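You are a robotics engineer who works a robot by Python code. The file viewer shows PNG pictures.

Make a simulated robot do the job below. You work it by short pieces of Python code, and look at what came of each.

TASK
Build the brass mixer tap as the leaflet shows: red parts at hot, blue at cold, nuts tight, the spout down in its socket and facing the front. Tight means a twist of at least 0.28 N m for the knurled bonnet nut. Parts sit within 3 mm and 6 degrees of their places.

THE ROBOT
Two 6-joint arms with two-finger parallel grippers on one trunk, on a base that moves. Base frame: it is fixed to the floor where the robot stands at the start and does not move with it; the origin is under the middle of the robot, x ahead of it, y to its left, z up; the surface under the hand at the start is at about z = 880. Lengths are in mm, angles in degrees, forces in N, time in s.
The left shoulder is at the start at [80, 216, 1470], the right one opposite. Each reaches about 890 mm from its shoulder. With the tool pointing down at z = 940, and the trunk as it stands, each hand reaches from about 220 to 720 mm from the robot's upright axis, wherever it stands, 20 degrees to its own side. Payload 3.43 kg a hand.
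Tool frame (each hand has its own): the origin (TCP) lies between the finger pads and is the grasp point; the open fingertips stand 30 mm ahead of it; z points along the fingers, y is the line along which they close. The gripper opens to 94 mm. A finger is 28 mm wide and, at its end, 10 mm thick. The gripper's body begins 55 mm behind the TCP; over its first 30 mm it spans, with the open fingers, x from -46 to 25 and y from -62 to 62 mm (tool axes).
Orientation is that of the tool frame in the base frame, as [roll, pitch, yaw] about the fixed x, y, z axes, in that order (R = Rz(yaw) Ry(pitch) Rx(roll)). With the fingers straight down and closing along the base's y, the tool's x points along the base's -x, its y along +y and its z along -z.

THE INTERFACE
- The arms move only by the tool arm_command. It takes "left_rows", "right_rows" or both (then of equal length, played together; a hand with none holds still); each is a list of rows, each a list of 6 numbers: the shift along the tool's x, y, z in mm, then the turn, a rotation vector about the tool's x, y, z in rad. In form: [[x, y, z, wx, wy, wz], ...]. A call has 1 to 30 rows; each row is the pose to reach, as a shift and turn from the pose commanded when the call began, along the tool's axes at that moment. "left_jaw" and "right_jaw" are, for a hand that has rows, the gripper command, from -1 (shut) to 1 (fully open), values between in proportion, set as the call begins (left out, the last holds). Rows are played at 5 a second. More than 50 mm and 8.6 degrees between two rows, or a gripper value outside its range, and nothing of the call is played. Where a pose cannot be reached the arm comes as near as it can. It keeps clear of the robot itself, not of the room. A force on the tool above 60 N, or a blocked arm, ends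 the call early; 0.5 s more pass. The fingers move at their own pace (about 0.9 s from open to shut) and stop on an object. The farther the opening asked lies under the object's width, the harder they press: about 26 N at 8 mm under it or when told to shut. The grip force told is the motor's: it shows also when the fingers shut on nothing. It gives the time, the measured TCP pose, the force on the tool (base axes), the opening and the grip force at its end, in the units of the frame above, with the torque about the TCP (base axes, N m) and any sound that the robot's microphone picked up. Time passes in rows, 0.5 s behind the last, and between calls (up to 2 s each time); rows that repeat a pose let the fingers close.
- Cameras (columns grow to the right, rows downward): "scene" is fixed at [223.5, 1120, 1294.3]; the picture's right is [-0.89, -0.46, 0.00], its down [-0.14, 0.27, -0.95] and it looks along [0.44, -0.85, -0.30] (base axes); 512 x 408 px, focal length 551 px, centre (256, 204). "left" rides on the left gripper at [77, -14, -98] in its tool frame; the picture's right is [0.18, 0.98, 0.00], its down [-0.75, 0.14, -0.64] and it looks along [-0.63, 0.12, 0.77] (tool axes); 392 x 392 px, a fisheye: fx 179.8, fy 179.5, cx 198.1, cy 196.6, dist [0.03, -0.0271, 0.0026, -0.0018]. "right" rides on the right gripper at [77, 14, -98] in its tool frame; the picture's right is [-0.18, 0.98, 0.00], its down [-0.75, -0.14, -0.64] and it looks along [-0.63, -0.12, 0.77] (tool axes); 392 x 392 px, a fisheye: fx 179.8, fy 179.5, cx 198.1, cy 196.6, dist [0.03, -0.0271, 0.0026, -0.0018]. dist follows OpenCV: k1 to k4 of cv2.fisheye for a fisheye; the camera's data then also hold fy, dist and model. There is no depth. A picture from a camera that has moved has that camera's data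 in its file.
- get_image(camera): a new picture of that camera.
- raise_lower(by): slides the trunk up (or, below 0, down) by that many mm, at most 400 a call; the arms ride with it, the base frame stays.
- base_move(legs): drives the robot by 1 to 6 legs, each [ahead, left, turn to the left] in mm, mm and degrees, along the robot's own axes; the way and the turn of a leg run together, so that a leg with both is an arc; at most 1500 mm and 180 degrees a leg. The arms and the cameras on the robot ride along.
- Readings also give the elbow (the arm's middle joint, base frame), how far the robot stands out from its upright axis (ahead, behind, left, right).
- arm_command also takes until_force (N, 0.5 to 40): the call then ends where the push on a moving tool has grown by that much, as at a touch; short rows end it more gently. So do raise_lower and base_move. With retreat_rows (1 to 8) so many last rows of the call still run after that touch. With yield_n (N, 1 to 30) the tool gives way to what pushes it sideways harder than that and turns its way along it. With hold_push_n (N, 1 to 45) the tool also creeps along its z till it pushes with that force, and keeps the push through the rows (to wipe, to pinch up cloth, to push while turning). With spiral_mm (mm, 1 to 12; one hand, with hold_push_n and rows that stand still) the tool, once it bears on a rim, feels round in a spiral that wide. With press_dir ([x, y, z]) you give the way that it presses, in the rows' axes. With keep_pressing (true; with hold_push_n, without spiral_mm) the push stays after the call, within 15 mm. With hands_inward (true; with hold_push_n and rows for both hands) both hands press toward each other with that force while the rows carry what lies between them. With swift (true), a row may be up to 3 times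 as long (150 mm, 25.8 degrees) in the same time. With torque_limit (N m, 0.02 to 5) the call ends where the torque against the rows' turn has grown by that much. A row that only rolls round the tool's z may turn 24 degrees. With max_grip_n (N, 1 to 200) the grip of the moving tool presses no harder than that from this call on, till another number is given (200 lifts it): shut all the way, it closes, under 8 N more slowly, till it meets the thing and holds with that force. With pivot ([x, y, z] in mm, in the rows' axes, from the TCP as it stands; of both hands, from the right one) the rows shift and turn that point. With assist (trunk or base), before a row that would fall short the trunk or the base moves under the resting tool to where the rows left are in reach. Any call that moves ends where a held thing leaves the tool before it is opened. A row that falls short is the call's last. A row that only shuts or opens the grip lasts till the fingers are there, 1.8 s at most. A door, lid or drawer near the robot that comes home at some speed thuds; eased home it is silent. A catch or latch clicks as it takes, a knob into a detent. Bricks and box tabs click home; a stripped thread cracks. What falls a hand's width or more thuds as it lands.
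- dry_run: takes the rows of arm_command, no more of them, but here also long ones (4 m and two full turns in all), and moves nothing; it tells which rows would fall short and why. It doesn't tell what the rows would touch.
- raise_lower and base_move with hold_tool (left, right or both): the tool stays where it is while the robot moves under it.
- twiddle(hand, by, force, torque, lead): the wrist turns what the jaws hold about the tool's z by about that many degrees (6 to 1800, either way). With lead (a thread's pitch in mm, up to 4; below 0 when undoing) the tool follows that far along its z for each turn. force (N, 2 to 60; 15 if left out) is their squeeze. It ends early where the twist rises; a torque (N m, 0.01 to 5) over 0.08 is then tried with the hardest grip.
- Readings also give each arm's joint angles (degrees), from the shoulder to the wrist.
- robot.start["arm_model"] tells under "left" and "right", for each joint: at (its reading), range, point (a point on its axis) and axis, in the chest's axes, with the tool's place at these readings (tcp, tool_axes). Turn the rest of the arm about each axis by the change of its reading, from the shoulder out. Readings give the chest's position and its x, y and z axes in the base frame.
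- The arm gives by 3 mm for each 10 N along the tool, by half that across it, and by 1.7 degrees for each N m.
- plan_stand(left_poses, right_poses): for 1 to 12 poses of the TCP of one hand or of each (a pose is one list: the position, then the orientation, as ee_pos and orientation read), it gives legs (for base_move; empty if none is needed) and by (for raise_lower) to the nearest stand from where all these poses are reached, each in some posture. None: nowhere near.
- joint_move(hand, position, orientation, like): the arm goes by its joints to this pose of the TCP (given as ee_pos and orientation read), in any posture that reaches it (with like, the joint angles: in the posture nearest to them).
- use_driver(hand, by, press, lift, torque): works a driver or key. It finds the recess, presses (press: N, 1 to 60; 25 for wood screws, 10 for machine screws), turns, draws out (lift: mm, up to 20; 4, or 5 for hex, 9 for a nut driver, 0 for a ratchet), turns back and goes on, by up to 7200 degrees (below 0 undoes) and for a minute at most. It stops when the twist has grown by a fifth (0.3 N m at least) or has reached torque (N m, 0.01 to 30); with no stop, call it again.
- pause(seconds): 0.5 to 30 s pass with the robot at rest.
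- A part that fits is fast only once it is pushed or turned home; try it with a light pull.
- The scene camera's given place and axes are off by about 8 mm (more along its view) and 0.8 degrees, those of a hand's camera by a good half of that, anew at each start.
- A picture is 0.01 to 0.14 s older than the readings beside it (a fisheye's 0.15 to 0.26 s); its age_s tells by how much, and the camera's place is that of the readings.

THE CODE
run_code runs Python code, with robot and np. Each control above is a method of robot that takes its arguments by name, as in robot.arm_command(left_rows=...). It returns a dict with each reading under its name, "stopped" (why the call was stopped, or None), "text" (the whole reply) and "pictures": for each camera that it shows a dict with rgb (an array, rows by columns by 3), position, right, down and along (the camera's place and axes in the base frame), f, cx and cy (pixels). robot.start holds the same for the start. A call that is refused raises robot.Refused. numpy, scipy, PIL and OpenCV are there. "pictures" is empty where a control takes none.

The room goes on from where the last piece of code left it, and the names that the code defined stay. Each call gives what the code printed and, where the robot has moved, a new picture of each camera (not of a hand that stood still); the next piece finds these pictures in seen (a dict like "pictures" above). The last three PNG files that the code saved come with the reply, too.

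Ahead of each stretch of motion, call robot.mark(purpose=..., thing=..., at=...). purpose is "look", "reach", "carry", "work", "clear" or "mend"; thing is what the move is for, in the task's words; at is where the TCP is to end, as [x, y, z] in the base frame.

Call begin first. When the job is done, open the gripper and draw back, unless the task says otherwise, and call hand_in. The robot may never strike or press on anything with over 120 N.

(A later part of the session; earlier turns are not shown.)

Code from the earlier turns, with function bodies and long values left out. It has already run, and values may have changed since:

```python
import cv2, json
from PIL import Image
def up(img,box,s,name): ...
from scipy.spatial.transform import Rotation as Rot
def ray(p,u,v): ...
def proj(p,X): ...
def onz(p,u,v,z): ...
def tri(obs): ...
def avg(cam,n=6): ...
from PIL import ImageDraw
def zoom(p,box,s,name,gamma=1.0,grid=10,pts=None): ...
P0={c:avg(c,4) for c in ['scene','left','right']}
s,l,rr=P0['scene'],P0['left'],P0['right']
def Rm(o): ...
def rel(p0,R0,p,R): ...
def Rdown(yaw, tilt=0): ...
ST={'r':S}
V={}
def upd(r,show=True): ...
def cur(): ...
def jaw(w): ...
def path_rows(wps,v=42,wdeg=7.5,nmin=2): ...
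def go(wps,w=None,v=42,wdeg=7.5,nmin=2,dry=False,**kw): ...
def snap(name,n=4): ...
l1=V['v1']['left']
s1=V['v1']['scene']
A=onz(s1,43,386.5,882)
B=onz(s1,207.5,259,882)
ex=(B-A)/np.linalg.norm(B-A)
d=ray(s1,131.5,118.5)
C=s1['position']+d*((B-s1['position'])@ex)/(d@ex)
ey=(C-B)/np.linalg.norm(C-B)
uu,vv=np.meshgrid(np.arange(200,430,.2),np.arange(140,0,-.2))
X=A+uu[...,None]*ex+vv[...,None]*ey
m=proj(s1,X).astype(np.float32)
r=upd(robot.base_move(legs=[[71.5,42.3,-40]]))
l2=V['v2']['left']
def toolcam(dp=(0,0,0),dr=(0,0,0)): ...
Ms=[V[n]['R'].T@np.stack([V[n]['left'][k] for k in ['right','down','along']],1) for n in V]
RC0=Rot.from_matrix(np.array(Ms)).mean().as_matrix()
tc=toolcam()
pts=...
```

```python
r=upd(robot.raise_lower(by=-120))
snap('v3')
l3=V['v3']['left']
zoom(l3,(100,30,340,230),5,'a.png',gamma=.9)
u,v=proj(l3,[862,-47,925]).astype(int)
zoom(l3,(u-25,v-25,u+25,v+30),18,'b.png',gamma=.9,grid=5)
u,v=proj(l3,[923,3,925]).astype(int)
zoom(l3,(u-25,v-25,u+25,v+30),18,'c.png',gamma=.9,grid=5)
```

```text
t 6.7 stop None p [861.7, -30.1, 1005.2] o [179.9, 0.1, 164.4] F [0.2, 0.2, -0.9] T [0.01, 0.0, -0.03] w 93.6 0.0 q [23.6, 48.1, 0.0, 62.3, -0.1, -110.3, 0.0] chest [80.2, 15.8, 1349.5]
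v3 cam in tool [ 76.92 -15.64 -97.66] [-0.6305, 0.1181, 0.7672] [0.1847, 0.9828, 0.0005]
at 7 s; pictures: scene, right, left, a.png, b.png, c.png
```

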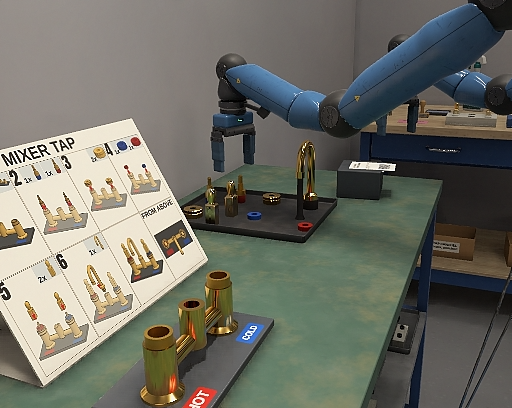

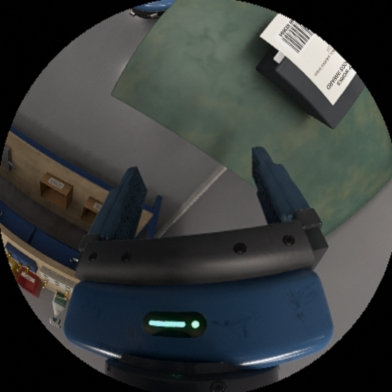

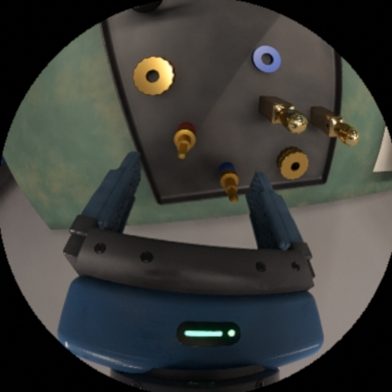

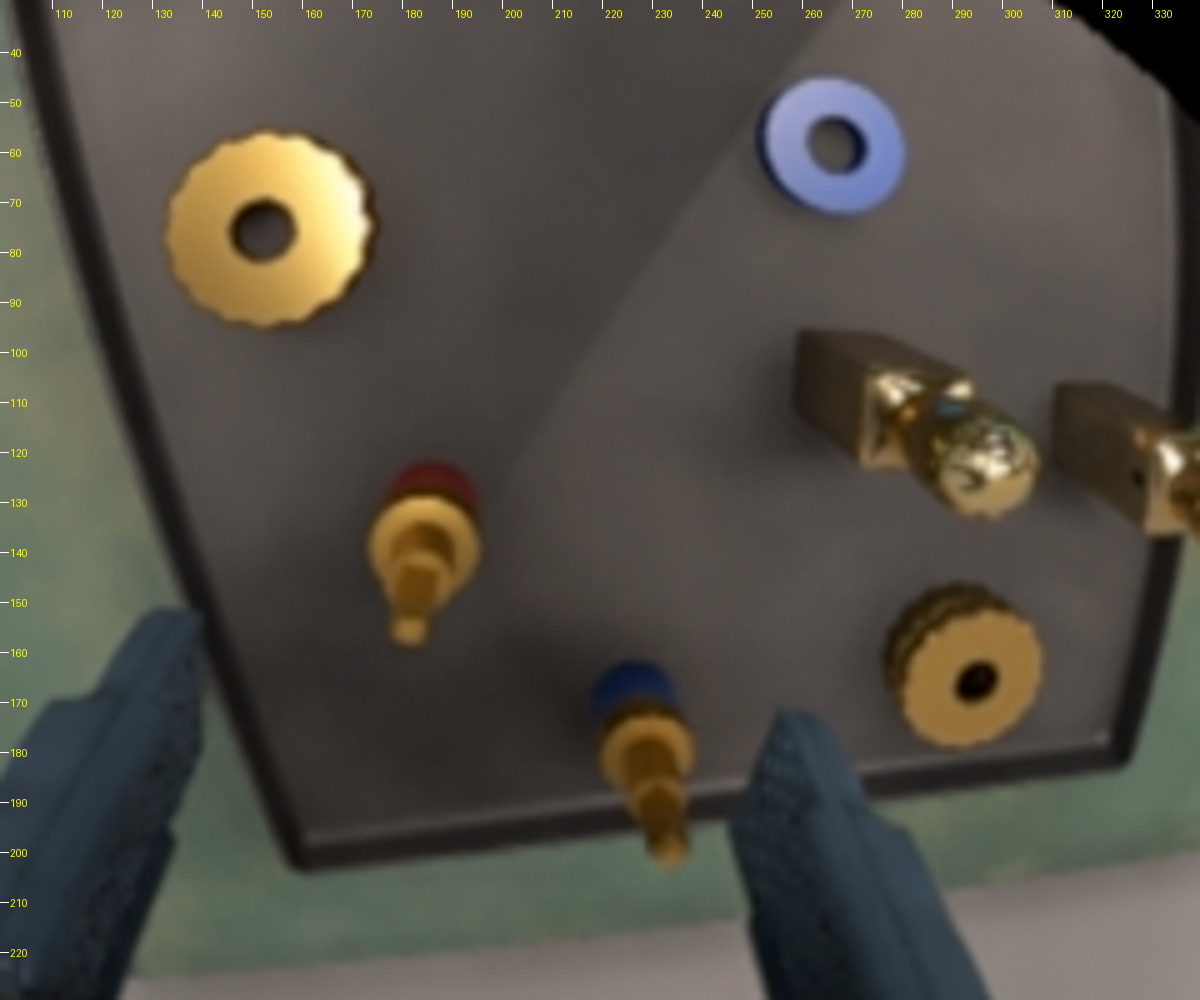

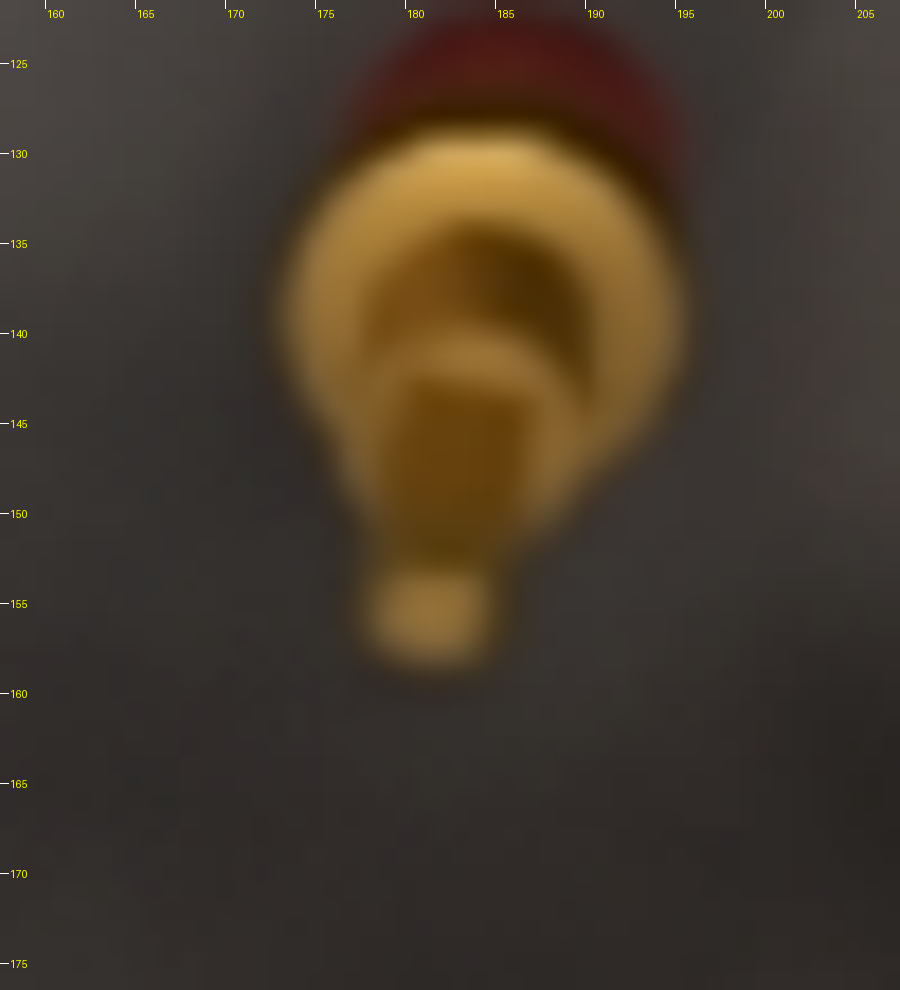

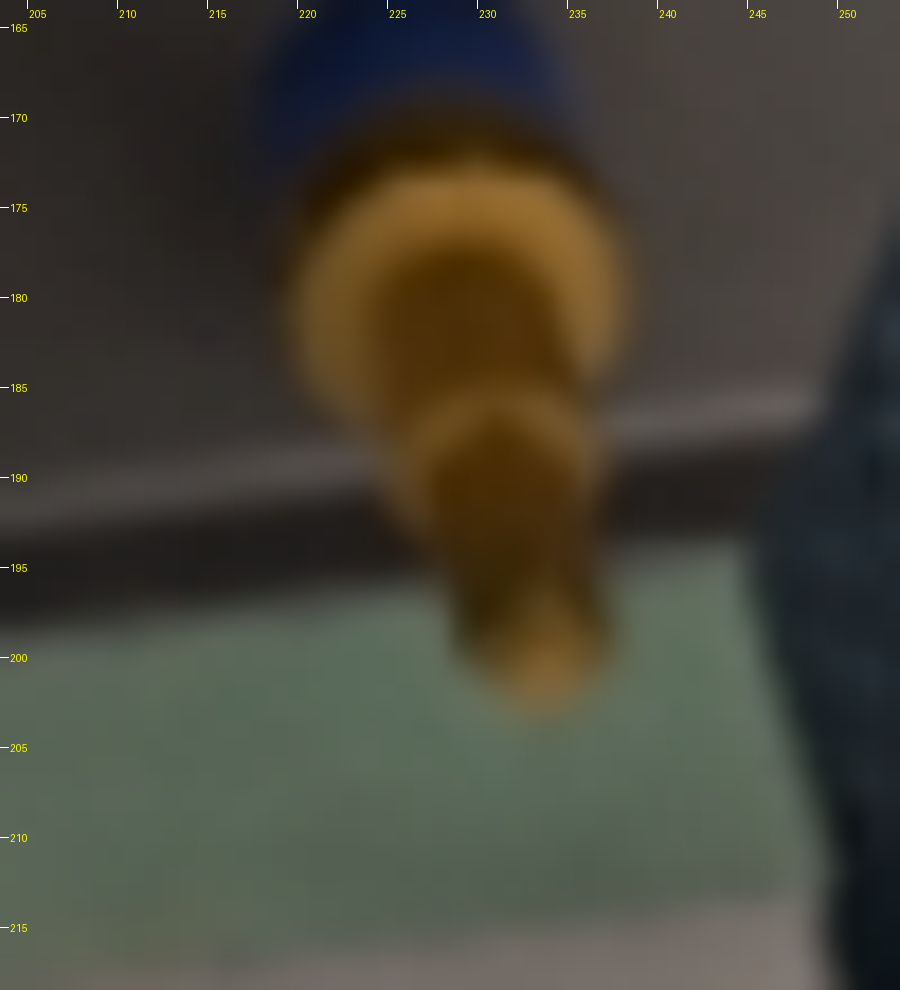

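```python
from scipy.optimize import least_squares
OBS={ # point: {view: uv}
'hot':{'s':(158,331.3),'v0':(348.1,250.5),'v1':(317.5,176.3)},
'mid':{'s':(191,303.7),'v0':(317.8,251.9),'v1':(291.9,153.6)},
'cold':{'s':(217.8,274.8),'v1':(256.8,129.1)},
'pfc':{'s':(273,318.8),'v0':(246.9,182),'v1':(241.3,72)},
'pfh':{'v0':(358.8,196),'v1':(328.4,146.7)},
'pbc':{'v0':(229.3,237.8),'v1':(204.3,130)},
'lfb':{'s':(207.5,259),'v1':(108,120),'r':(339,127.5)},
'lft':{'s':(131.5,118.3),'v1':(36,265.7),'r':(380.5,244.3)},
'bring':{'s':(253.9,213.4),'r':(249.5,146.8),'v0':(49.9,237),'v2':(242,61.7),'v3':(266.7,58.5)},
'rring':{'r':(255.8,86.7),'v0':(35.4,200.1)},
'rtip':{'s':(239.9,174.8),'r':(214.1,198.8),'v0':(31.8,261.5),'v2':(187.2,120.6),'v3':(181.5,155.7)},
'btip':{'s':(208.9,176.6),'r':(236.8,214.5),'v0':(51.2,275),'v2':(221.4,153.7),'v3':(233.8,200.9)},
'nut1':{'s':(271.3,194.9),'r':(196.9,161.6),'v0':(22.5,231.8),'v2':(168.8,73.4),'v3':(152.3,75.7)},
'nut2':{'s':(192.4,207.6),'v2':(267,134.6),'v3':(294.7,165.9)},
}
FING=[(93.6,-1,1,(139.6,152.3)),(93.6,-1,-1,(139.6,180)),(93.6,1,1,(255.3,171.3)),(93.6,1,-1,(244.7,195))]
def corr(c,x):
    M=np.stack([c['right'],c['down'],c['along']],1); U,_,W=np.linalg.svd(M); M=U@W
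    d=dict(c); d['position']=c['position']+M@x[:3]
    d['right'],d['down'],d['along']=(M@Rot.from_rotvec(np.radians(x[3:6])).as_matrix()).T
    return d
CAL={}
def ba(verbose=True):
    names=list(OBS)
    raw=lambda v: P0['scene'] if v=='s' else P0['right'] if v=='r' else V[v]['left']
    X0=np.array([tri([(raw(v),*uv) for v,uv in OBS[n].items()])[0] for n in names])
    views=sorted({v for n in names for v in OBS[n]})
    def res(x,det=False):
        cams={v:corr(raw(v),x[0:6] if v=='s' else x[12:18] if v=='r' else x[6:12]) for v in views}
        out=[];D={}
        for i,n in enumerate(names):
            for v,uv in OBS[n].items():
                e=proj(cams[v],x[20+3*i:23+3*i])-uv; out+=list(e/.35); D[n,v]=e
        t=corr(toolcam(),x[6:12])
        for j,(w,sy,sx,uv) in enumerate(FING):
            e=proj(t,[sx*(13+x[18]),sy*w/2,30+x[19]])-uv; out+=list(e/.5); D['f',j]=e
        out+=list(x[0:3]/6)+list(x[3:6]/.6)+list(x[6:9]/3)+list(x[9:12]/.35)+list(x[12:15]/3)+list(x[15:18]/.35)+[x[18]/1.5,x[19]/.7]
        return D if det else np.array(out)
    so=least_squares(res,np.r_[np.zeros(20),X0.ravel()],loss='soft_l1'); x=so.x
    sd=np.sqrt(np.diag(np.linalg.inv(so.jac.T@so.jac)))
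    CAL.update(s=x[:6],l=x[6:12],r=x[12:18],X={n:x[20+3*i:23+3*i] for i,n in enumerate(names)})
    print('scene',x[:6],sd[:6]);print('left',x[6:12],sd[6:12],'in tool',RC0@x[6:9]);print('right',x[12:18],'fing',x[18:20])
    D=res(x,True)
    if verbose:
        for i,n in enumerate(names): print(n,CAL['X'][n],sd[20+3*i:23+3*i],{v:np.round(D[n,v],1).tolist() for v in OBS[n]})
        print([np.round(D['f',j],1).tolist() for j in range(len(FING))])
ba()
def LC(n): return corr(V[n]['left'],CAL['l'])
def SC(n): return corr(V[n]['scene'],CAL['s'])
def TC(): return corr(toolcam(),CAL['l'])
def camtcp(n):
    c=V[n]['left']; M=np.stack([c['right'],c['down'],c['along']],1); U,_,W=np.linalg.svd(M); R=U@W@RC0.T
    return c['position']-R@[77,-14,-98.],R
for n in V: print(n,camtcp(n)[0],V[n]['p'],Rot.from_matrix(camtcp(n)[1]).as_euler('xyz',degrees=True))
```

```text
scene [ -2.05  -1.69 -21.07  -0.36   0.49   0.75] [1.95 2.69 3.22 0.13 0.09 0.25]
left [ 1.25 -4.09  2.64  0.1  -0.04 -0.07] [0.39 0.63 0.89 0.13 0.1  0.06] in tool [1.65 0.96 4.65]
right [ 3.9   0.55  2.67 -0.06 -0.1   0.03] fing [ 0.16 -0.19]
hot [570.25 689.25 969.14] [0.74 0.95 1.27] {'s': [0.0, 0.0], 'v0': [-0.1, -0.0], 'v1': [0.0, 0.1]}
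mid [577.37 609.03 964.4 ] [0.75 0.8  1.23] {'s': [0.1, -0.1], 'v0': [0.2, -0.1], 'v1': [-0.3, 0.1]}
cold [585.28 528.29 969.21] [0.78 0.79 1.26] {'s': [-0.4, -0.1], 'v1': [0.1, -0.4]}
pfc [524.66 472.62 885.07] [0.85 0.69 1.4 ] {'s': [0.0, 0.2], 'v0': [0.1, 0.4], 'v1': [-0.1, -0.8]}
pfh [501.44 734.71 883.76] [1.25 1.97 2.15] {'v0': [0.5, 0.0], 'v1': [-0.5, -0.0]}
pbc [655.18 486.8  883.71] [1.08 0.75 1.68] {'v0': [0.1, 0.0], 'v1': [-0.1, -0.0]}
lfb [738.35 309.67 878.74] [0.9  0.91 1.34] {'s': [0.1, 0.0], 'v1': [0.1, -0.1], 'r': [0.0, 0.4]}
lft [ 889.63  316.57 1140.91] [1.7  0.83 1.23] {'s': [-0.0, -0.2], 'v1': [0.1, -0.0], 'r': [-0.2, -0.2]}
bring [767.64  53.01 888.  ] [0.68 0.56 1.32] {'s': [0.1, -0.2], 'r': [0.1, -0.1], 'v0': [-0.1, -0.3], 'v2': [0.1, -0.2], 'v3': [-0.1, 0.3]}
rring [633.46  75.16 889.31] [1.07 1.07 1.46] {'r': [-0.1, -0.1], 'v0': [0.1, 0.1]}
rtip [856.56 -45.38 946.95] [0.73 0.41 1.46] {'s': [-0.1, 0.1], 'r': [-0.1, 0.3], 'v0': [-0.1, 0.1], 'v2': [0.2, 0.1], 'v3': [-0.1, -0.2]}
btip [917.13   4.98 947.55] [1.01 0.59 1.45] {'s': [-0.1, 0.2], 'r': [0.2, -0.1], 'v0': [-0.3, 0.8], 'v2': [0.3, -0.2], 'v3': [-0.4, 0.1]}
nut1 [780.96 -71.16 896.86] [0.59 0.46 1.45] {'s': [0.0, -0.1], 'r': [-0.1, -0.1], 'v0': [0.0, 0.0], 'v2': [-0.2, -0.1], 'v3': [0.2, 0.1]}
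nut2 [905.18 101.3  897.08] [0.87 0.9  1.43] {'s': [0.3, 0.1], 'v2': [0.6, 0.1], 'v3': [-0.2, 0.0]}
[[0.2, 0.0], [0.1, -0.2], [-0.3, 0.0], [-0.1, 0.5]]
v0 [473.06 389.93 998.78] [473.6 389.6 999.6] [-179.97   -0.08  179.99]
v1 [ 635.75  457.51 1124.06] [ 633.8  458.8 1124.1] [ 179.92   -0.05 -156.17]
v2 [ 861.45  -31.21 1124.28] [ 861.8  -31.8 1124.5] [179.85   0.03 164.38]
v3 [ 861.3   -31.68 1004.83] [ 861.7  -30.1 1005.2] [179.91   0.08 164.42]
at 7 s; pictures: none, as the robot has not moved
```

```python
def circ(c,r,z=None,n=36):
    a=np.linspace(0,2*np.pi,n,endpoint=False); z=c[2] if z is None else z
    return np.stack([c[0]+r*np.cos(a),c[1]+r*np.sin(a),np.full(n,z)],1)
def sq(c,s,z,yaw,n=4):
    cs=[np.array([c[0]+s/2**.5*np.cos(np.radians(yaw+45+90*k)),c[1]+s/2**.5*np.sin(np.radians(yaw+45+90*k)),z]) for k in range(5)]
    return np.array([cs[k]+(cs[k+1]-cs[k])*t for k in range(4) for t in np.arange(n)/n])
def side(cam,c,z0,z1,half,name,res=.1,gamma=.8,n=None):
    # rectify onto the upright plane through c that faces the camera
    d=np.array([c[0]-cam['position'][0],c[1]-cam['position'][1],0.]) if n is None else np.array(n,float); d/=np.linalg.norm(d); e=np.array([d[1],-d[0],0])
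    uu,vv=np.meshgrid(np.arange(-half,half,res),np.arange(z1,z0,-res))
    X=np.array([c[0],c[1],0.])+uu[...,None]*e+vv[...,None]*np.array([0,0,1.])
    m=proj(cam,X).astype(np.float32); a=cv2.remap(cam['rgb'],m[...,0],m[...,1],cv2.INTER_CUBIC)
    im=Image.fromarray((255*(a/255.)**gamma).astype(np.uint8)); D=ImageDraw.Draw(im)
    for z in range(int(np.ceil(z0/5))*5,int(z1),5):
        Y=(z1-z)/res; D.line([0,Y,10,Y],fill='white'); D.text((12,Y-5),str(z),fill='yellow'); D.line([half/res-3,Y,half/res+3,Y],fill='cyan')
    for u in range(-int(half)//5*5,int(half),5):
        U=(u+half)/res; D.line([U,0,U,10],fill='white'); D.text((U+2,10),str(u),fill='yellow')
    if name: im.save(name)
    return im
def top(cam,c,z,half,name,res=.06,gamma=.8,yaw=0,rings=()):
    # rectify onto a level plane; picture up = yaw direction, picture left = its left
    f=np.array([np.cos(np.radians(yaw)),np.sin(np.radians(yaw)),0]); lf=np.array([-f[1],f[0],0])
    uu,vv=np.meshgrid(np.arange(half,-half,-res),np.arange(half,-half,-res))
    X=np.array([c[0],c[1],z])+uu[...,None]*lf+vv[...,None]*f
    m=proj(cam,X).astype(np.float32); a=cv2.remap(cam['rgb'],m[...,0],m[...,1],cv2.INTER_CUBIC)
    im=Image.fromarray((255*(a/255.)**gamma).astype(np.uint8)); D=ImageDraw.Draw(im); h=half/res
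    for u in range(-int(half)//5*5,int(half)+1,5):
        U=(half-u)/res; D.line([U,0,U,10],fill='white'); D.text((U+2,10),str(u),fill='yellow'); D.line([0,U,10,U],fill='white'); D.text((12,U-5),str(u),fill='yellow')
    D.line([h-5,h,h+5,h],fill='cyan');D.line([h,h-5,h,h+5],fill='cyan')
    for r in rings:
        for a in np.radians(np.arange(0,360,7.5)):
            x,y=h+r/res*np.cos(a),h+r/res*np.sin(a); D.ellipse([x-1,y-1,x+1,y+1],fill='cyan')
    if name: im.save(name)
    return im
def hcat(ims,name):
    W=sum(i.width for i in ims);H=max(i.height for i in ims); o=Image.new('RGB',(W,H));x=0
    for i in ims: o.paste(i,(x,0)); x+=i.width
    o.save(name)
X=CAL['X']; s3=SC('v3'); l3=LC('v3')
hcat([side(s3,X['rtip'],870,960,20,None),side(s3,X['nut1'],870,960,28,None),side(s3,X['bring'],870,960,20,None)],'a.png')
hcat([top(l3,X['rtip'],928,16,None,res=.05,rings=(6.25,)),top(l3,X['btip'],928,16,None,res=.05,rings=(6.25,))],'b.png')
hcat([top(l3,X['rtip'],910,20,None,res=.06,rings=(6.25,12)),top(l3,X['rtip'],881,20,None,res=.06,rings=(11.5,))],'c.png')
```

```text
at 7 s; pictures: a.png, b.png, c.png
```

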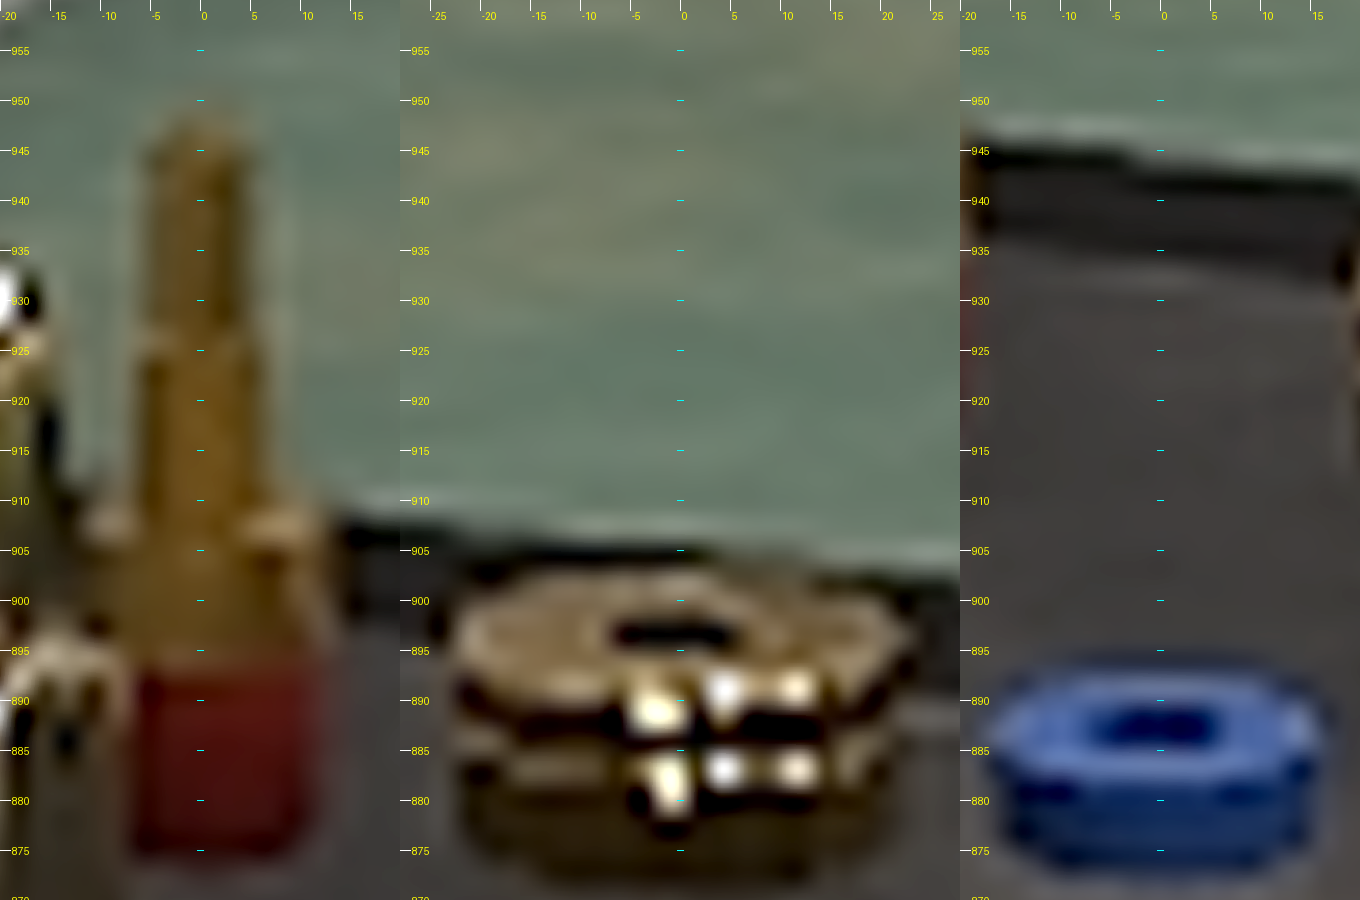

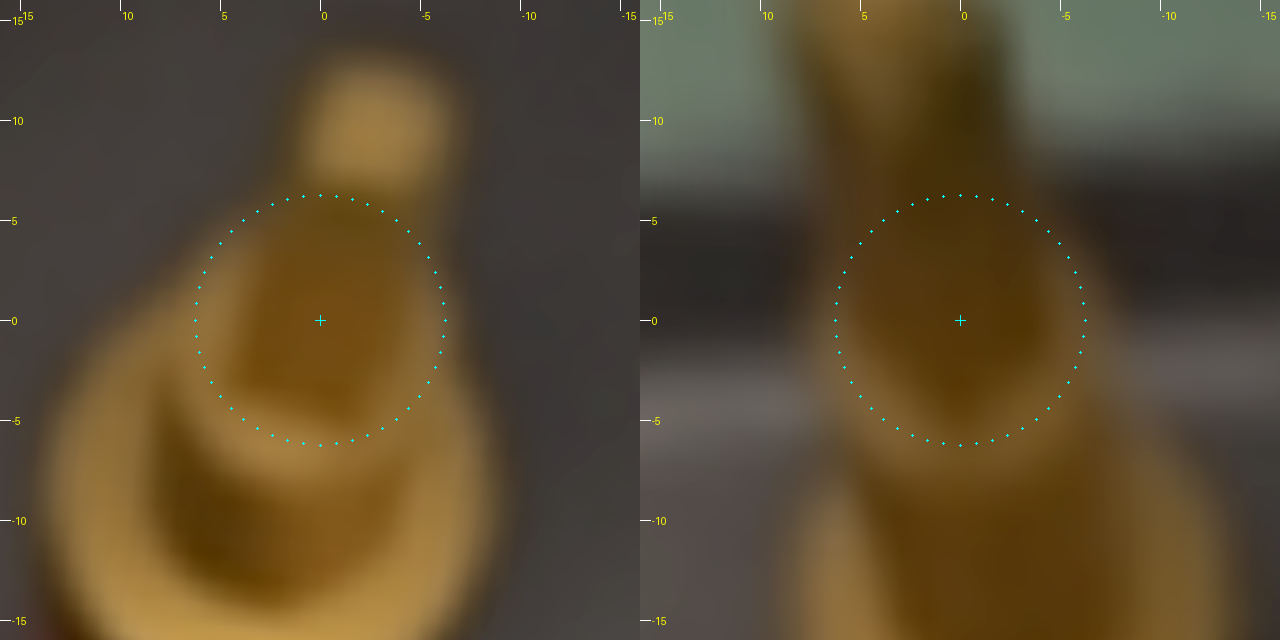

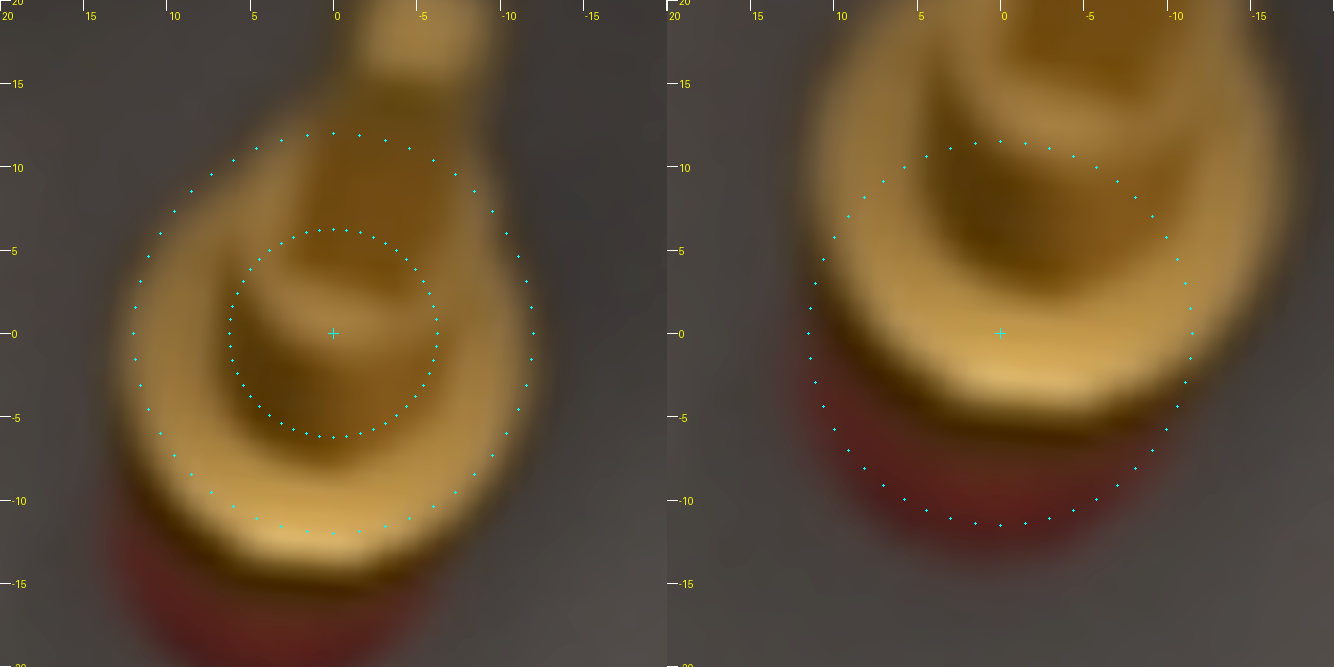

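```python
def cur():
    c=robot.get_image(camera='left')['pictures']['left']
    M=np.stack([c['right'],c['down'],c['along']],1); U,_,W=np.linalg.svd(M); R=U@W@RC0.T
    r=ST['r']; R=Rot.from_matrix(np.array([R,Rm(r['left_orientation'])])).mean().as_matrix()
    return .8*(c['position']-R@[77,-14,-98.])+.2*np.array(r['left_ee_pos']),R
def grip(w=0,n=1,**kw): return upd(robot.arm_command(left_rows=[[0]*6]*n,left_jaw=jaw(w),**kw))
c=np.array([856.3,-45.2])
robot.mark(purpose='reach',thing='red cartridge',at=[*c,957.5])
go([([*c,984],Rdown(-16)),([*c,957.5],Rdown(-16))],w=30,v=14)
snap('v4')
l4=LC('v4')
zoom(l4,(130,110,260,250),7,'a.png',gamma=.7,pts=proj(TC(),[[0,0,z] for z in range(0,85,5)]))
zoom(V['v4']['scene'],(195,140,275,215),11,'b.png',gamma=.8)
print(cur()[0])
```

```text
t 8.1 stop None p [856.9, -44.3, 958.5] o [179.9, -0.1, 163.9] F [0.1, -0.2, -1.0] T [-0.02, 0.0, -0.01] w 29.9 0.1 q [22.3, 46.3, 0.0, 57.1, -0.1, -103.4, 0.9] chest [80.2, 15.7, 1349.4]
   left joints allow a turn about the tool's z of : [170.0, -170.0]
v4 cam in tool [ 77.04 -14.23 -97.5 ] [-0.6318, 0.1187, 0.766] [0.1852, 0.9827, 0.0004]
[856.49 -45.13 956.5 ]
at 8 s; pictures: scene, left, a.png, b.png
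```

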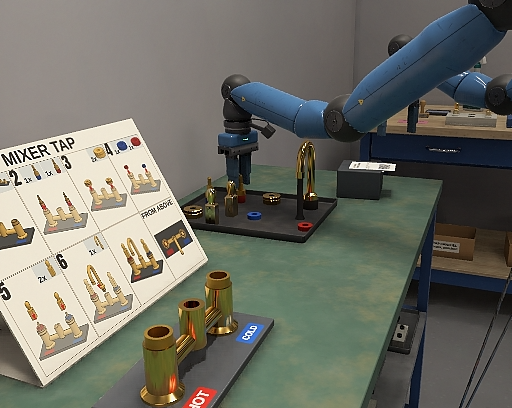

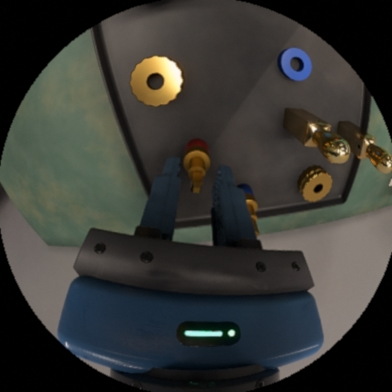

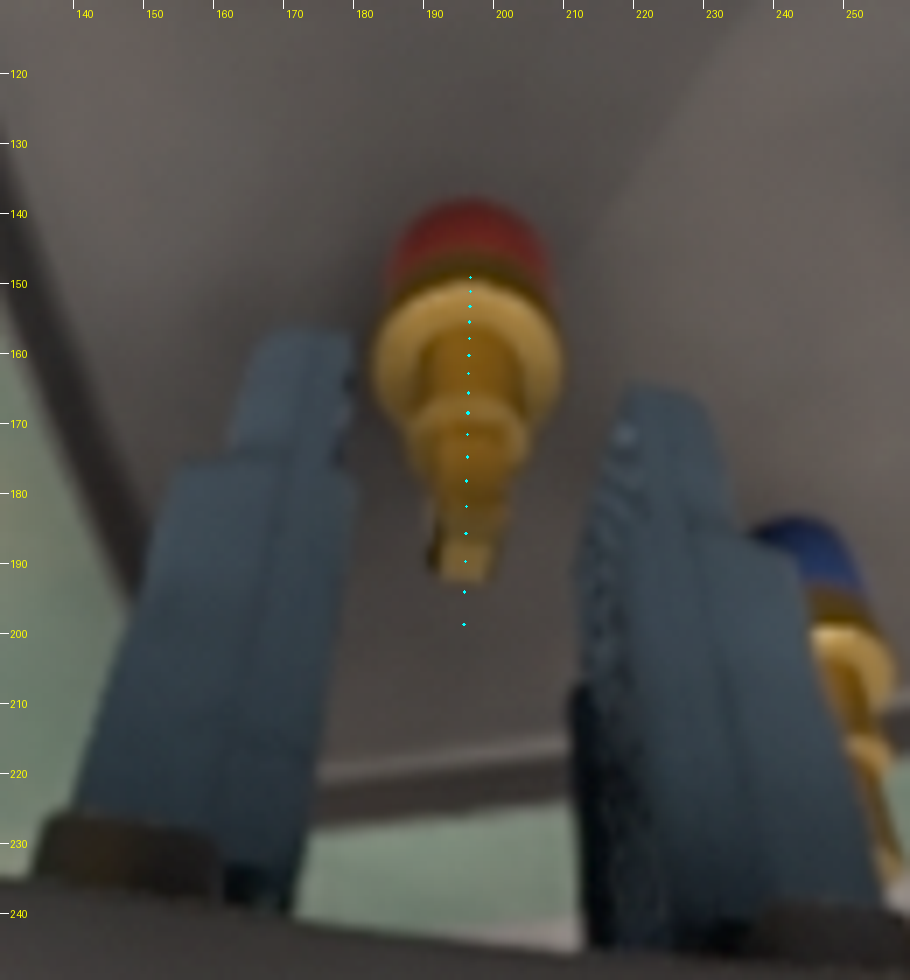

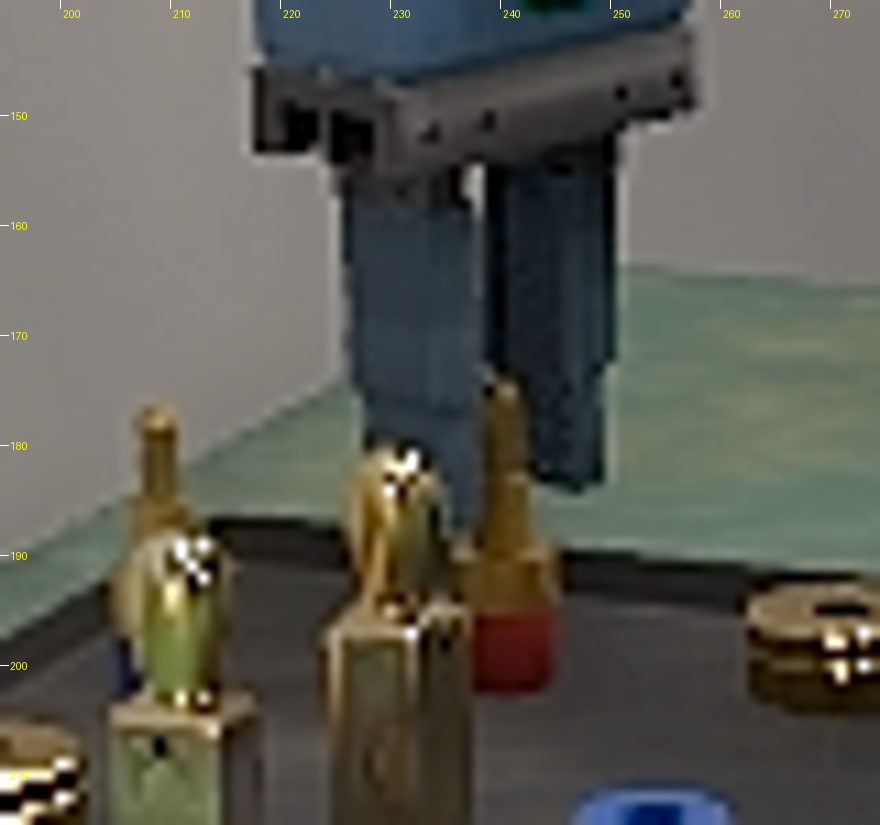

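```python
def fingpts(p,R,w):
    return np.array([p+R@[sx*13,sy*(w/2+t),30] for sx in(-1,1) for sy in(-1,1) for t in (0,10)])
ims=[]
for n,sc_ in [('v4',14),('v3',9),('v1',7),('v0',6)]:
    p,R=camtcp(n); pts=proj(SC(n),fingpts(p,R,V[n]['w'])); u,v=pts.mean(0).astype(int); h=int(250/sc_)
    zoom(V[n]['scene'],(u-h,v-h,u+h,v+h),sc_,'t.png',gamma=.8,pts=pts); ims.append(Image.open('t.png').copy())
import os; os.remove('t.png')
hcat(ims[:2],'a.png');hcat(ims[2:],'b.png')
zoom(l4,(155,145,240,205),12,'c.png',gamma=.6,pts=proj(TC(),fingpts(np.zeros(3),np.eye(3),29.9)))
```

```text
at 8 s; pictures: a.png, b.png, c.png
```

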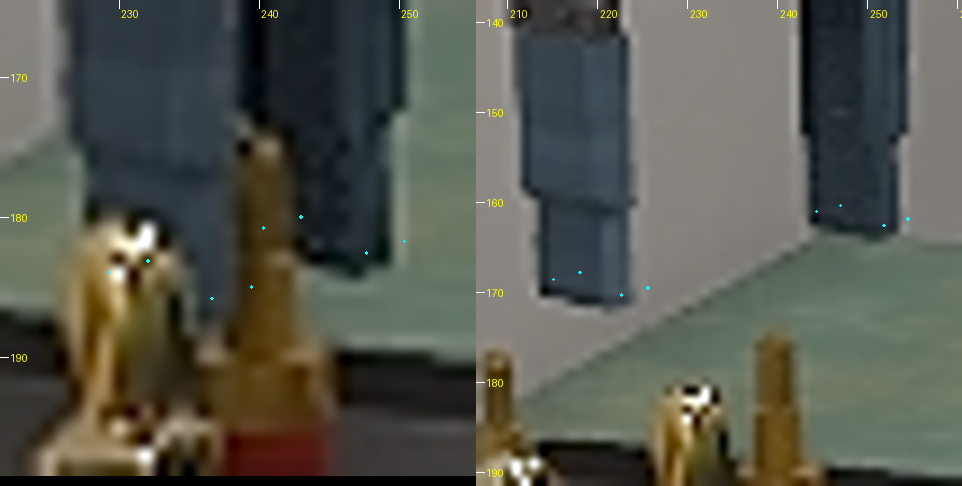

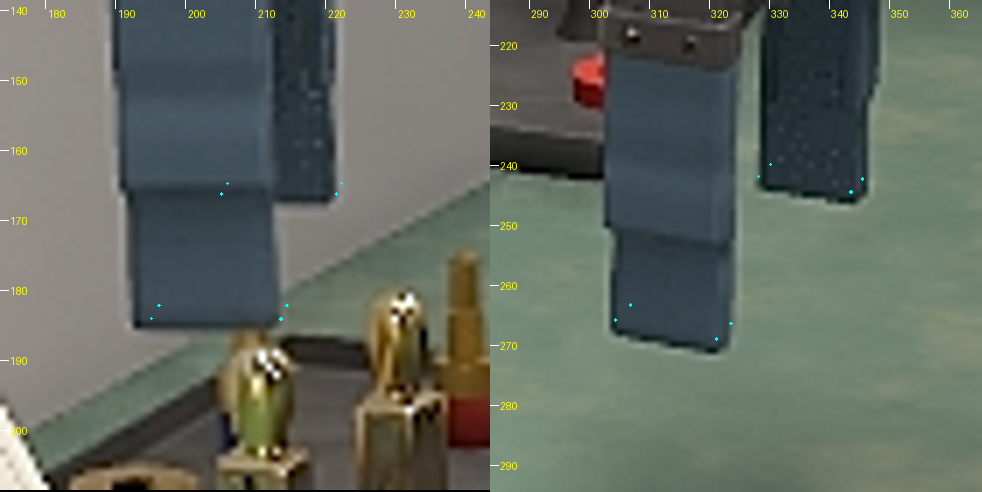

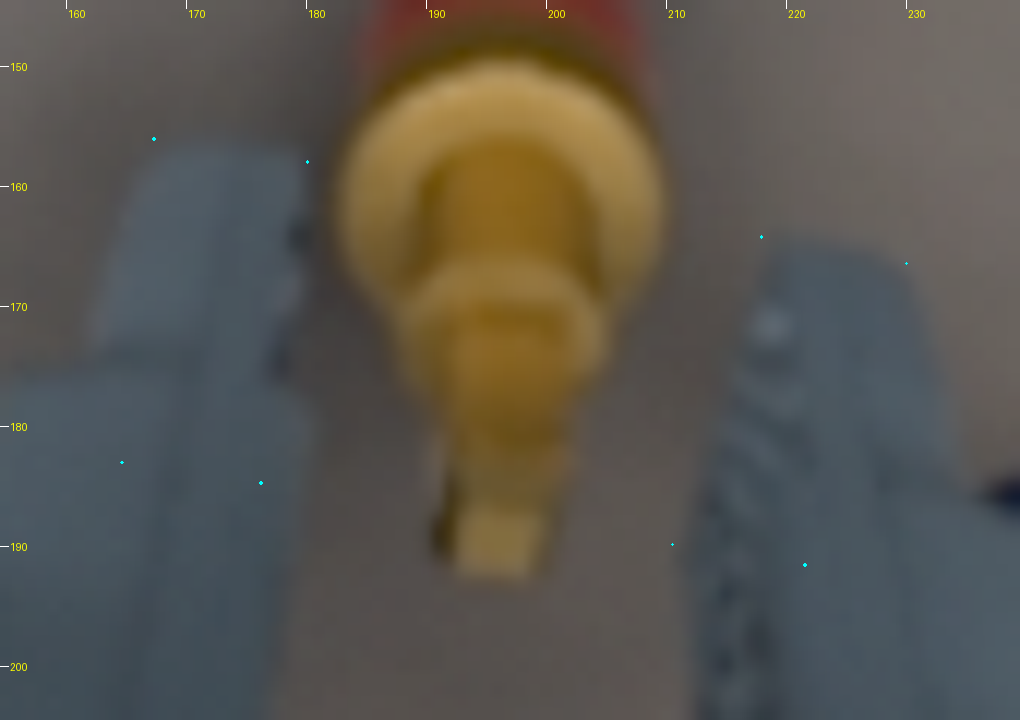

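```python
from scipy.ndimage import map_coordinates, gaussian_filter1d
def fitcirc(cam,c,z,r,sign=0,span=2.5,arc=(0,360),fixr=False,chan=None,it=3,ret=False):
    # edges along radial lines on a level plane; sign>0: brighter outside
    img=cam['rgb'].astype(float); c=np.array(c[:2],float)
    g=img@(np.array([.4,.4,.2]) if chan is None else np.array(chan,float))
    arcs=[arc] if np.isscalar(arc[0]) else arc
    a=np.radians(np.concatenate([np.arange(u,v,5) for u,v in arcs]))
    for k in range(it):
        rs=r+np.arange(-span,span+.01,.1)
        Xs=np.stack([c[0]+np.outer(np.cos(a),rs),c[1]+np.outer(np.sin(a),rs),np.full((len(a),len(rs)),z)],-1)
        m=proj(cam,Xs); val=map_coordinates(g,[m[...,1],m[...,0]],order=3)
        d=gaussian_filter1d(val,3,axis=1,order=1,mode='nearest'); d=np.abs(d) if sign==0 else d*sign
        j=d.argmax(1); wt=d.max(1); ok=(j>1)&(j<len(rs)-2)&(wt>.25*np.median(wt))
        pts=Xs[np.arange(len(a)),j][ok,:2]
        f=lambda x: np.linalg.norm(pts-x[:2],axis=1)-(r if fixr else x[2])
        so=least_squares(f,np.r_[c,r],loss='cauchy',f_scale=.25); c=so.x[:2]
        if not fixr: r=so.x[2]
        span=max(1.5,span*.7)
    return np.r_[c,z],round(r,2),round(float(np.median(np.abs(so.fun))),2),int(ok.sum())
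for v in ['v2','v3','v4']:
    for n in ['nut1','nut2','bring']:
        c_,r_,e,k=fitcirc(LC(v),X[n],X[n][2],6.8,sign=1); uv=proj(LC(v),c_); print(v,n,c_,r_,e,k,uv,OBS[n].get(v)); OBS[n][v]=tuple(uv)
OBS['rtip']['v4']=(195.9,189.8)
FING+=[(29.9,-1,1,(180,157.3)),(29.9,1,1,(218.3,164))]
SF=[('v0',-1,1,10,(303.3,268.3)),('v0',1,1,10,(321.3,271.3)),('v0',-1,-1,0,(328.3,244.2)),('v0',1,-1,0,(343.7,246.3)),
('v1',-1,1,10,(192.4,185.4)),('v1',1,1,10,(213.1,185.4)),('v1',1,-1,0,(220.6,167.6)),
('v3',-1,1,10,(213.4,170.4)),('v3',1,1,10,(221.6,172)),('v3',-1,-1,0,(243.4,162.7)),('v3',1,-1,0,(251,164.1))]
ZC={} # touched heights
def ba(verbose=True):
    names=list(OBS)
    raw=lambda v: P0['scene'] if v=='s' else P0['right'] if v=='r' else V[v]['left']
    X0=np.array([tri([(raw(v),*uv) for v,uv in OBS[n].items()])[0] for n in names])
    views=sorted({v for n in names for v in OBS[n]}); lv=[v for v in views if v not in 'sr']
    poses={v:camtcp(v) for v in {f[0] for f in SF}}; N=20+3*len(names)
    def res(x,det=False):
        cams={v:corr(raw(v),x[0:6] if v=='s' else x[12:18] if v=='r' else x[6:12]+x[N+6*lv.index(v):N+6*lv.index(v)+6]) for v in views}
        out=[];D={}
        for i,n in enumerate(names):
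            for v,uv in OBS[n].items():
                e=proj(cams[v],x[20+3*i:23+3*i])-uv; out+=list(e/.3); D[n,v]=e
        t=corr(toolcam(),x[6:12])
        for j,(w,sy,sx,uv) in enumerate(FING):
            e=proj(t,[sx*(13+x[18]),sy*w/2,30+x[19]])-uv; out+=list(e/.5); D['f',j]=e
        for j,(v,sx,sy,tt,uv) in enumerate(SF):
            p,R=poses[v]; e=proj(cams['s'],p+R@[sx*(13.5+x[18]),sy*(V[v]['w']/2+tt),30+x[19]])-uv; out+=list(e/.6); D['sf',j]=e
        out+=list(x[0:3]/[6,6,15])+list(x[3:6]/.6)+list(x[6:9]/[3,3,6])+list(x[9:12]/.35)+list(x[12:15]/[3,3,6])+list(x[15:18]/.35)+[x[18]/1.5,x[19]/.5]
        out+=list((x[N:].reshape(-1,6)/[.3,.3,.3,.04,.04,.04]).ravel())
        return D if det else np.array(out)
    so=least_squares(res,np.r_[np.zeros(20),X0.ravel(),np.zeros(6*len(lv))],loss='soft_l1'); x=so.x
    sd=np.sqrt(np.diag(np.linalg.inv(so.jac.T@so.jac)))
    CAL.update(s=x[:6],l=x[6:12],r=x[12:18],X={n:x[20+3*i:23+3*i] for i,n in enumerate(names)})
    print('scene',x[:6],sd[:6]);print('left',x[6:12],sd[6:12],'in tool',RC0@x[6:9]);print('right',x[12:18],'fing',x[18:20])
    D=res(x,True)
    if verbose:
        for i,n in enumerate(names): print(n,CAL['X'][n],sd[20+3*i:23+3*i],{v:np.round(D[n,v],1).tolist() for v in OBS[n]})
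        print([np.round(D['f',j],1).tolist() for j in range(len(FING))]); print([np.round(D['sf',j],1).tolist() for j in range(len(SF))])
        print({v:np.round(x[N+6*i:N+6*i+3],2).tolist() for i,v in enumerate(lv)})
ba(); X=CAL['X']
hcat([top(LC(v),X['rtip'],928,14,None,res=.05,rings=(6.5,)) for v in ('v3','v4')],'a.png')
side(SC('v3'),X['rtip'],870,960,20,'b.png')
```

```text
v2 nut1 [781.46 -71.21 896.86] 6.88 0.1 72 [168.64  73.62] (168.8, 73.4)
v2 nut2 [905.22 100.52 897.08] 6.73 0.1 72 [267.18 134.71] (267, 134.6)
v2 bring [768.11  52.83 888.  ] 7.08 0.1 72 [242.05  61.78] (242, 61.7)
v3 nut1 [780.85 -71.51 896.86] 7.25 0.09 72 [152.12  75.71] (152.3, 75.7)
v3 nut2 [905.29 101.94 897.08] 6.84 0.09 72 [294.88 166.01] (294.7, 165.9)
v3 bring [767.26  53.32 888.  ] 7.23 0.09 72 [266.86  58.57] (266.7, 58.5)
v4 nut1 [781.   -71.27 896.86] 7.23 0.02 72 [154.87  80.97] None
v4 nut2 [904.05 100.13 897.08] 6.76 0.09 72 [317.88 188.03] None
v4 bring [767.47  51.82 888.  ] 7.23 0.08 72 [296.61  63.74] None
scene [ -0.96  -2.83 -16.2   -0.28   0.52   0.72] [1.21 1.44 2.31 0.09 0.07 0.15]
left [ 1.4  -3.52  0.56  0.19 -0.16 -0.05] [0.48 0.56 0.9  0.15 0.11 0.07] in tool [2.56 0.94 2.68]
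right [ 2.96  0.97  1.63 -0.08 -0.   -0.03] fing [ 0.33 -0.01]
hot [569.15 686.64 971.66] [0.75 1.   0.97] {'s': [0.0, 0.0], 'v0': [-0.2, -0.0], 'v1': [0.1, 0.1]}
mid [576.14 606.97 967.08] [0.64 0.81 0.87] {'s': [0.1, -0.0], 'v0': [0.1, -0.1], 'v1': [-0.1, 0.1]}
cold [584.11 526.52 971.9 ] [0.72 0.76 0.84] {'s': [-0.4, -0.1], 'v1': [0.1, -0.4]}
pfc [523.72 471.41 888.57] [0.6  0.63 1.02] {'s': [0.0, 0.2], 'v0': [-0.0, 0.6], 'v1': [0.0, -0.6]}
pfh [500.79 731.88 886.67] [1.19 2.08 1.9 ] {'v0': [0.4, 0.0], 'v1': [-0.4, -0.0]}
pbc [653.45 485.23 886.84] [1.03 0.8  1.5 ] {'v0': [-0.1, -0.0], 'v1': [0.1, 0.0]}
lfb [736.59 308.18 881.7 ] [0.78 0.88 1.06] {'s': [0.1, 0.1], 'v1': [-0.0, -0.0], 'r': [0.1, 0.3]}
lft [ 887.42  315.43 1142.82] [1.25 0.87 1.04] {'s': [-0.1, -0.3], 'v1': [0.0, -0.1], 'r': [-0.1, -0.2]}
bring [766.48  52.26 890.81] [0.6  0.59 1.01] {'s': [-0.0, 0.0], 'r': [0.1, -0.0], 'v0': [-0.1, -0.3], 'v2': [-0.2, -0.1], 'v3': [-0.3, 0.1], 'v4': [0.5, 0.0]}
rring [632.73  74.18 891.88] [0.99 1.   1.29] {'r': [-0.1, -0.1], 'v0': [0.1, 0.1]}
rtip [854.54 -45.35 950.12] [0.67 0.47 1.13] {'s': [-0.1, 0.1], 'r': [-0.0, 0.3], 'v0': [-0.0, 0.1], 'v2': [0.2, 0.0], 'v3': [0.1, -0.3], 'v4': [-0.1, 0.1]}
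btip [914.9    4.48 950.41] [0.89 0.57 1.24] {'s': [-0.1, 0.3], 'r': [0.1, -0.1], 'v0': [-0.3, 0.7], 'v2': [0.2, -0.2], 'v3': [-0.2, 0.1]}
nut1 [779.72 -71.22 900.08] [0.58 0.51 1.17] {'s': [-0.1, 0.0], 'r': [-0.1, -0.0], 'v0': [0.2, 0.2], 'v2': [-0.1, 0.0], 'v3': [0.2, 0.1], 'v4': [-0.1, -0.1]}
nut2 [903.38 100.11 899.7 ] [0.76 0.79 1.19] {'s': [0.2, 0.3], 'v2': [0.1, 0.0], 'v3': [-0.2, -0.1], 'v4': [0.2, 0.2]}
[[1.3, -0.0], [1.2, -0.3], [-0.9, -0.3], [-0.6, 0.1], [0.7, 0.5], [-0.4, -0.0]]
[[-0.1, -0.5], [-0.1, -0.1], [-1.1, -0.6], [0.0, 0.1], [0.7, 0.1], [-0.1, 0.2], [0.4, -0.1], [0.7, -0.8], [0.5, -0.5], [0.0, -0.6], [0.4, -0.4]]
{'v0': [0.02, 0.6, -0.07], 'v1': [-0.02, -0.35, -0.08], 'v2': [0.09, -0.14, -0.06], 'v3': [-0.21, -0.13, 0.3], 'v4': [-0.01, 0.51, -0.54]}
at 8 s; pictures: a.png, b.png
```

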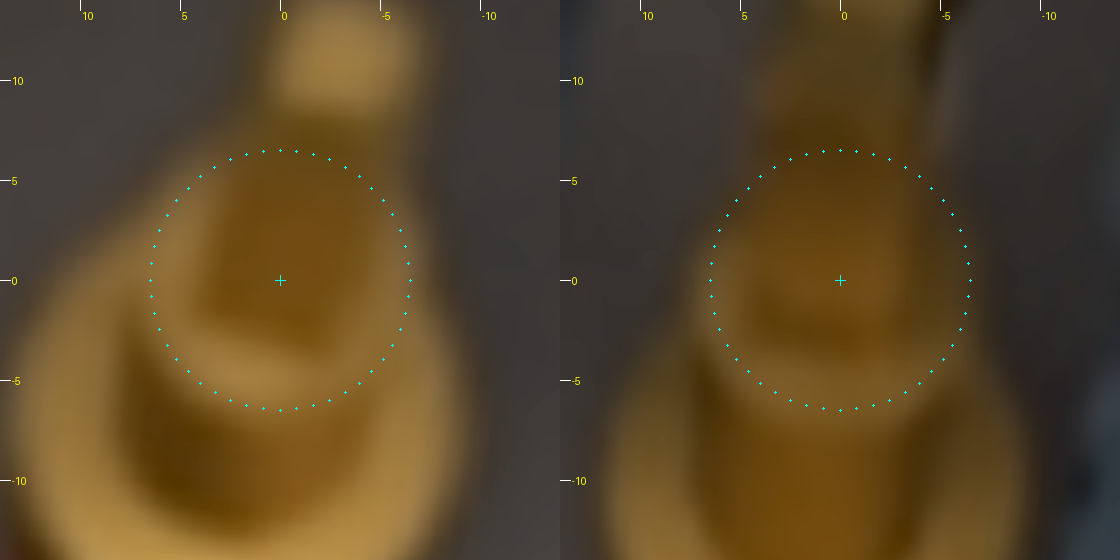

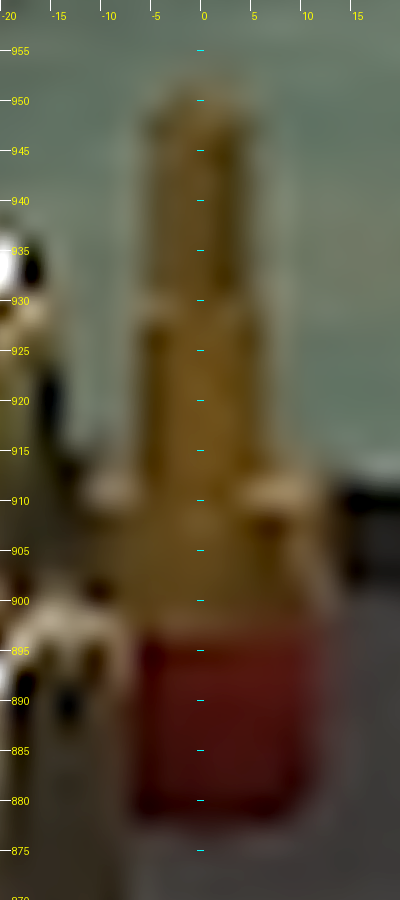

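```python
robot.mark(purpose='reach',thing='red cartridge',at=[854.6,-45.0,961.5])
go([([854.6,-45.0,961.7],Rdown(-16))],nmin=1)
grip(0)
snap('v5'); print(cur()[0])
assert 4<ST['r']['left_grip_width']<10
robot.mark(purpose='carry',thing='red cartridge',at=[569,686.6,1023])
upd(robot.raise_lower(by=125))
snap('v6')
ax=proj(TC(),[[0,0,z] for z in range(0,85,5)])
ims=[]
for n in ['v5','v6']:
    zoom(LC(n),(160,120,235,210),8,'a.png',gamma=.7,pts=ax); ims.append(Image.open('a.png').copy())
hcat(ims,'a.png')
p,R=cur(); print(p); side(SC('v6'),p,p[2]-95,p[2]+5,30,'b.png')
```

```text
t 9.0 stop None p [855.7, -44.1, 964.7] o [179.9, 0.0, 163.9] F [-0.9, -0.1, 0.6] T [-0.02, 0.01, -0.01] w 29.9 0.0 q [22.2, 45.9, 0.0, 58.8, -0.1, -104.7, 1.0] chest [80.2, 15.8, 1349.4]
   left joints allow a turn about the tool's z of : [170.0, -170.0]
t 9.7 stop None p [855.2, -44.8, 963.1] o [179.9, 0.0, 163.9] F [0.2, -0.6, 1.9] T [-0.01, 0.03, 0.02] w 6.6 26.2 q [22.2, 46.0, 0.0, 58.7, -0.1, -104.6, 1.0] chest [79.8, 15.8, 1349.5]
   left_mean force : [0.17, -0.21, 0.68]
   right_mean force : [-0.04, -0.17, -0.05]
   left joints allow a turn about the tool's z of : [170.0, -170.0]
v5 cam in tool [ 76.93 -13.89 -97.84] [-0.6313, 0.1186, 0.7665] [0.1842, 0.9829, -0.0003]
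[855.59 -44.46 962.44]
t 11.8 stop None p [855.1, -44.2, 1086.3] o [179.9, -0.1, 163.9] F [0.2, 0.0, -0.8] T [-0.01, -0.02, -0.01] w 6.6 25.8 q [22.2, 46.0, 0.0, 58.4, -0.1, -104.4, 1.0] chest [80.5, 15.7, 1475.7]
v6 cam in tool [ 76.8  -14.17 -97.73] [-0.6306, 0.118, 0.7671] [0.1848, 0.9829, 0.0009]
[ 855.68  -45.07 1085.24]
at 12 s; pictures: scene, right, left, a.png, b.png
```

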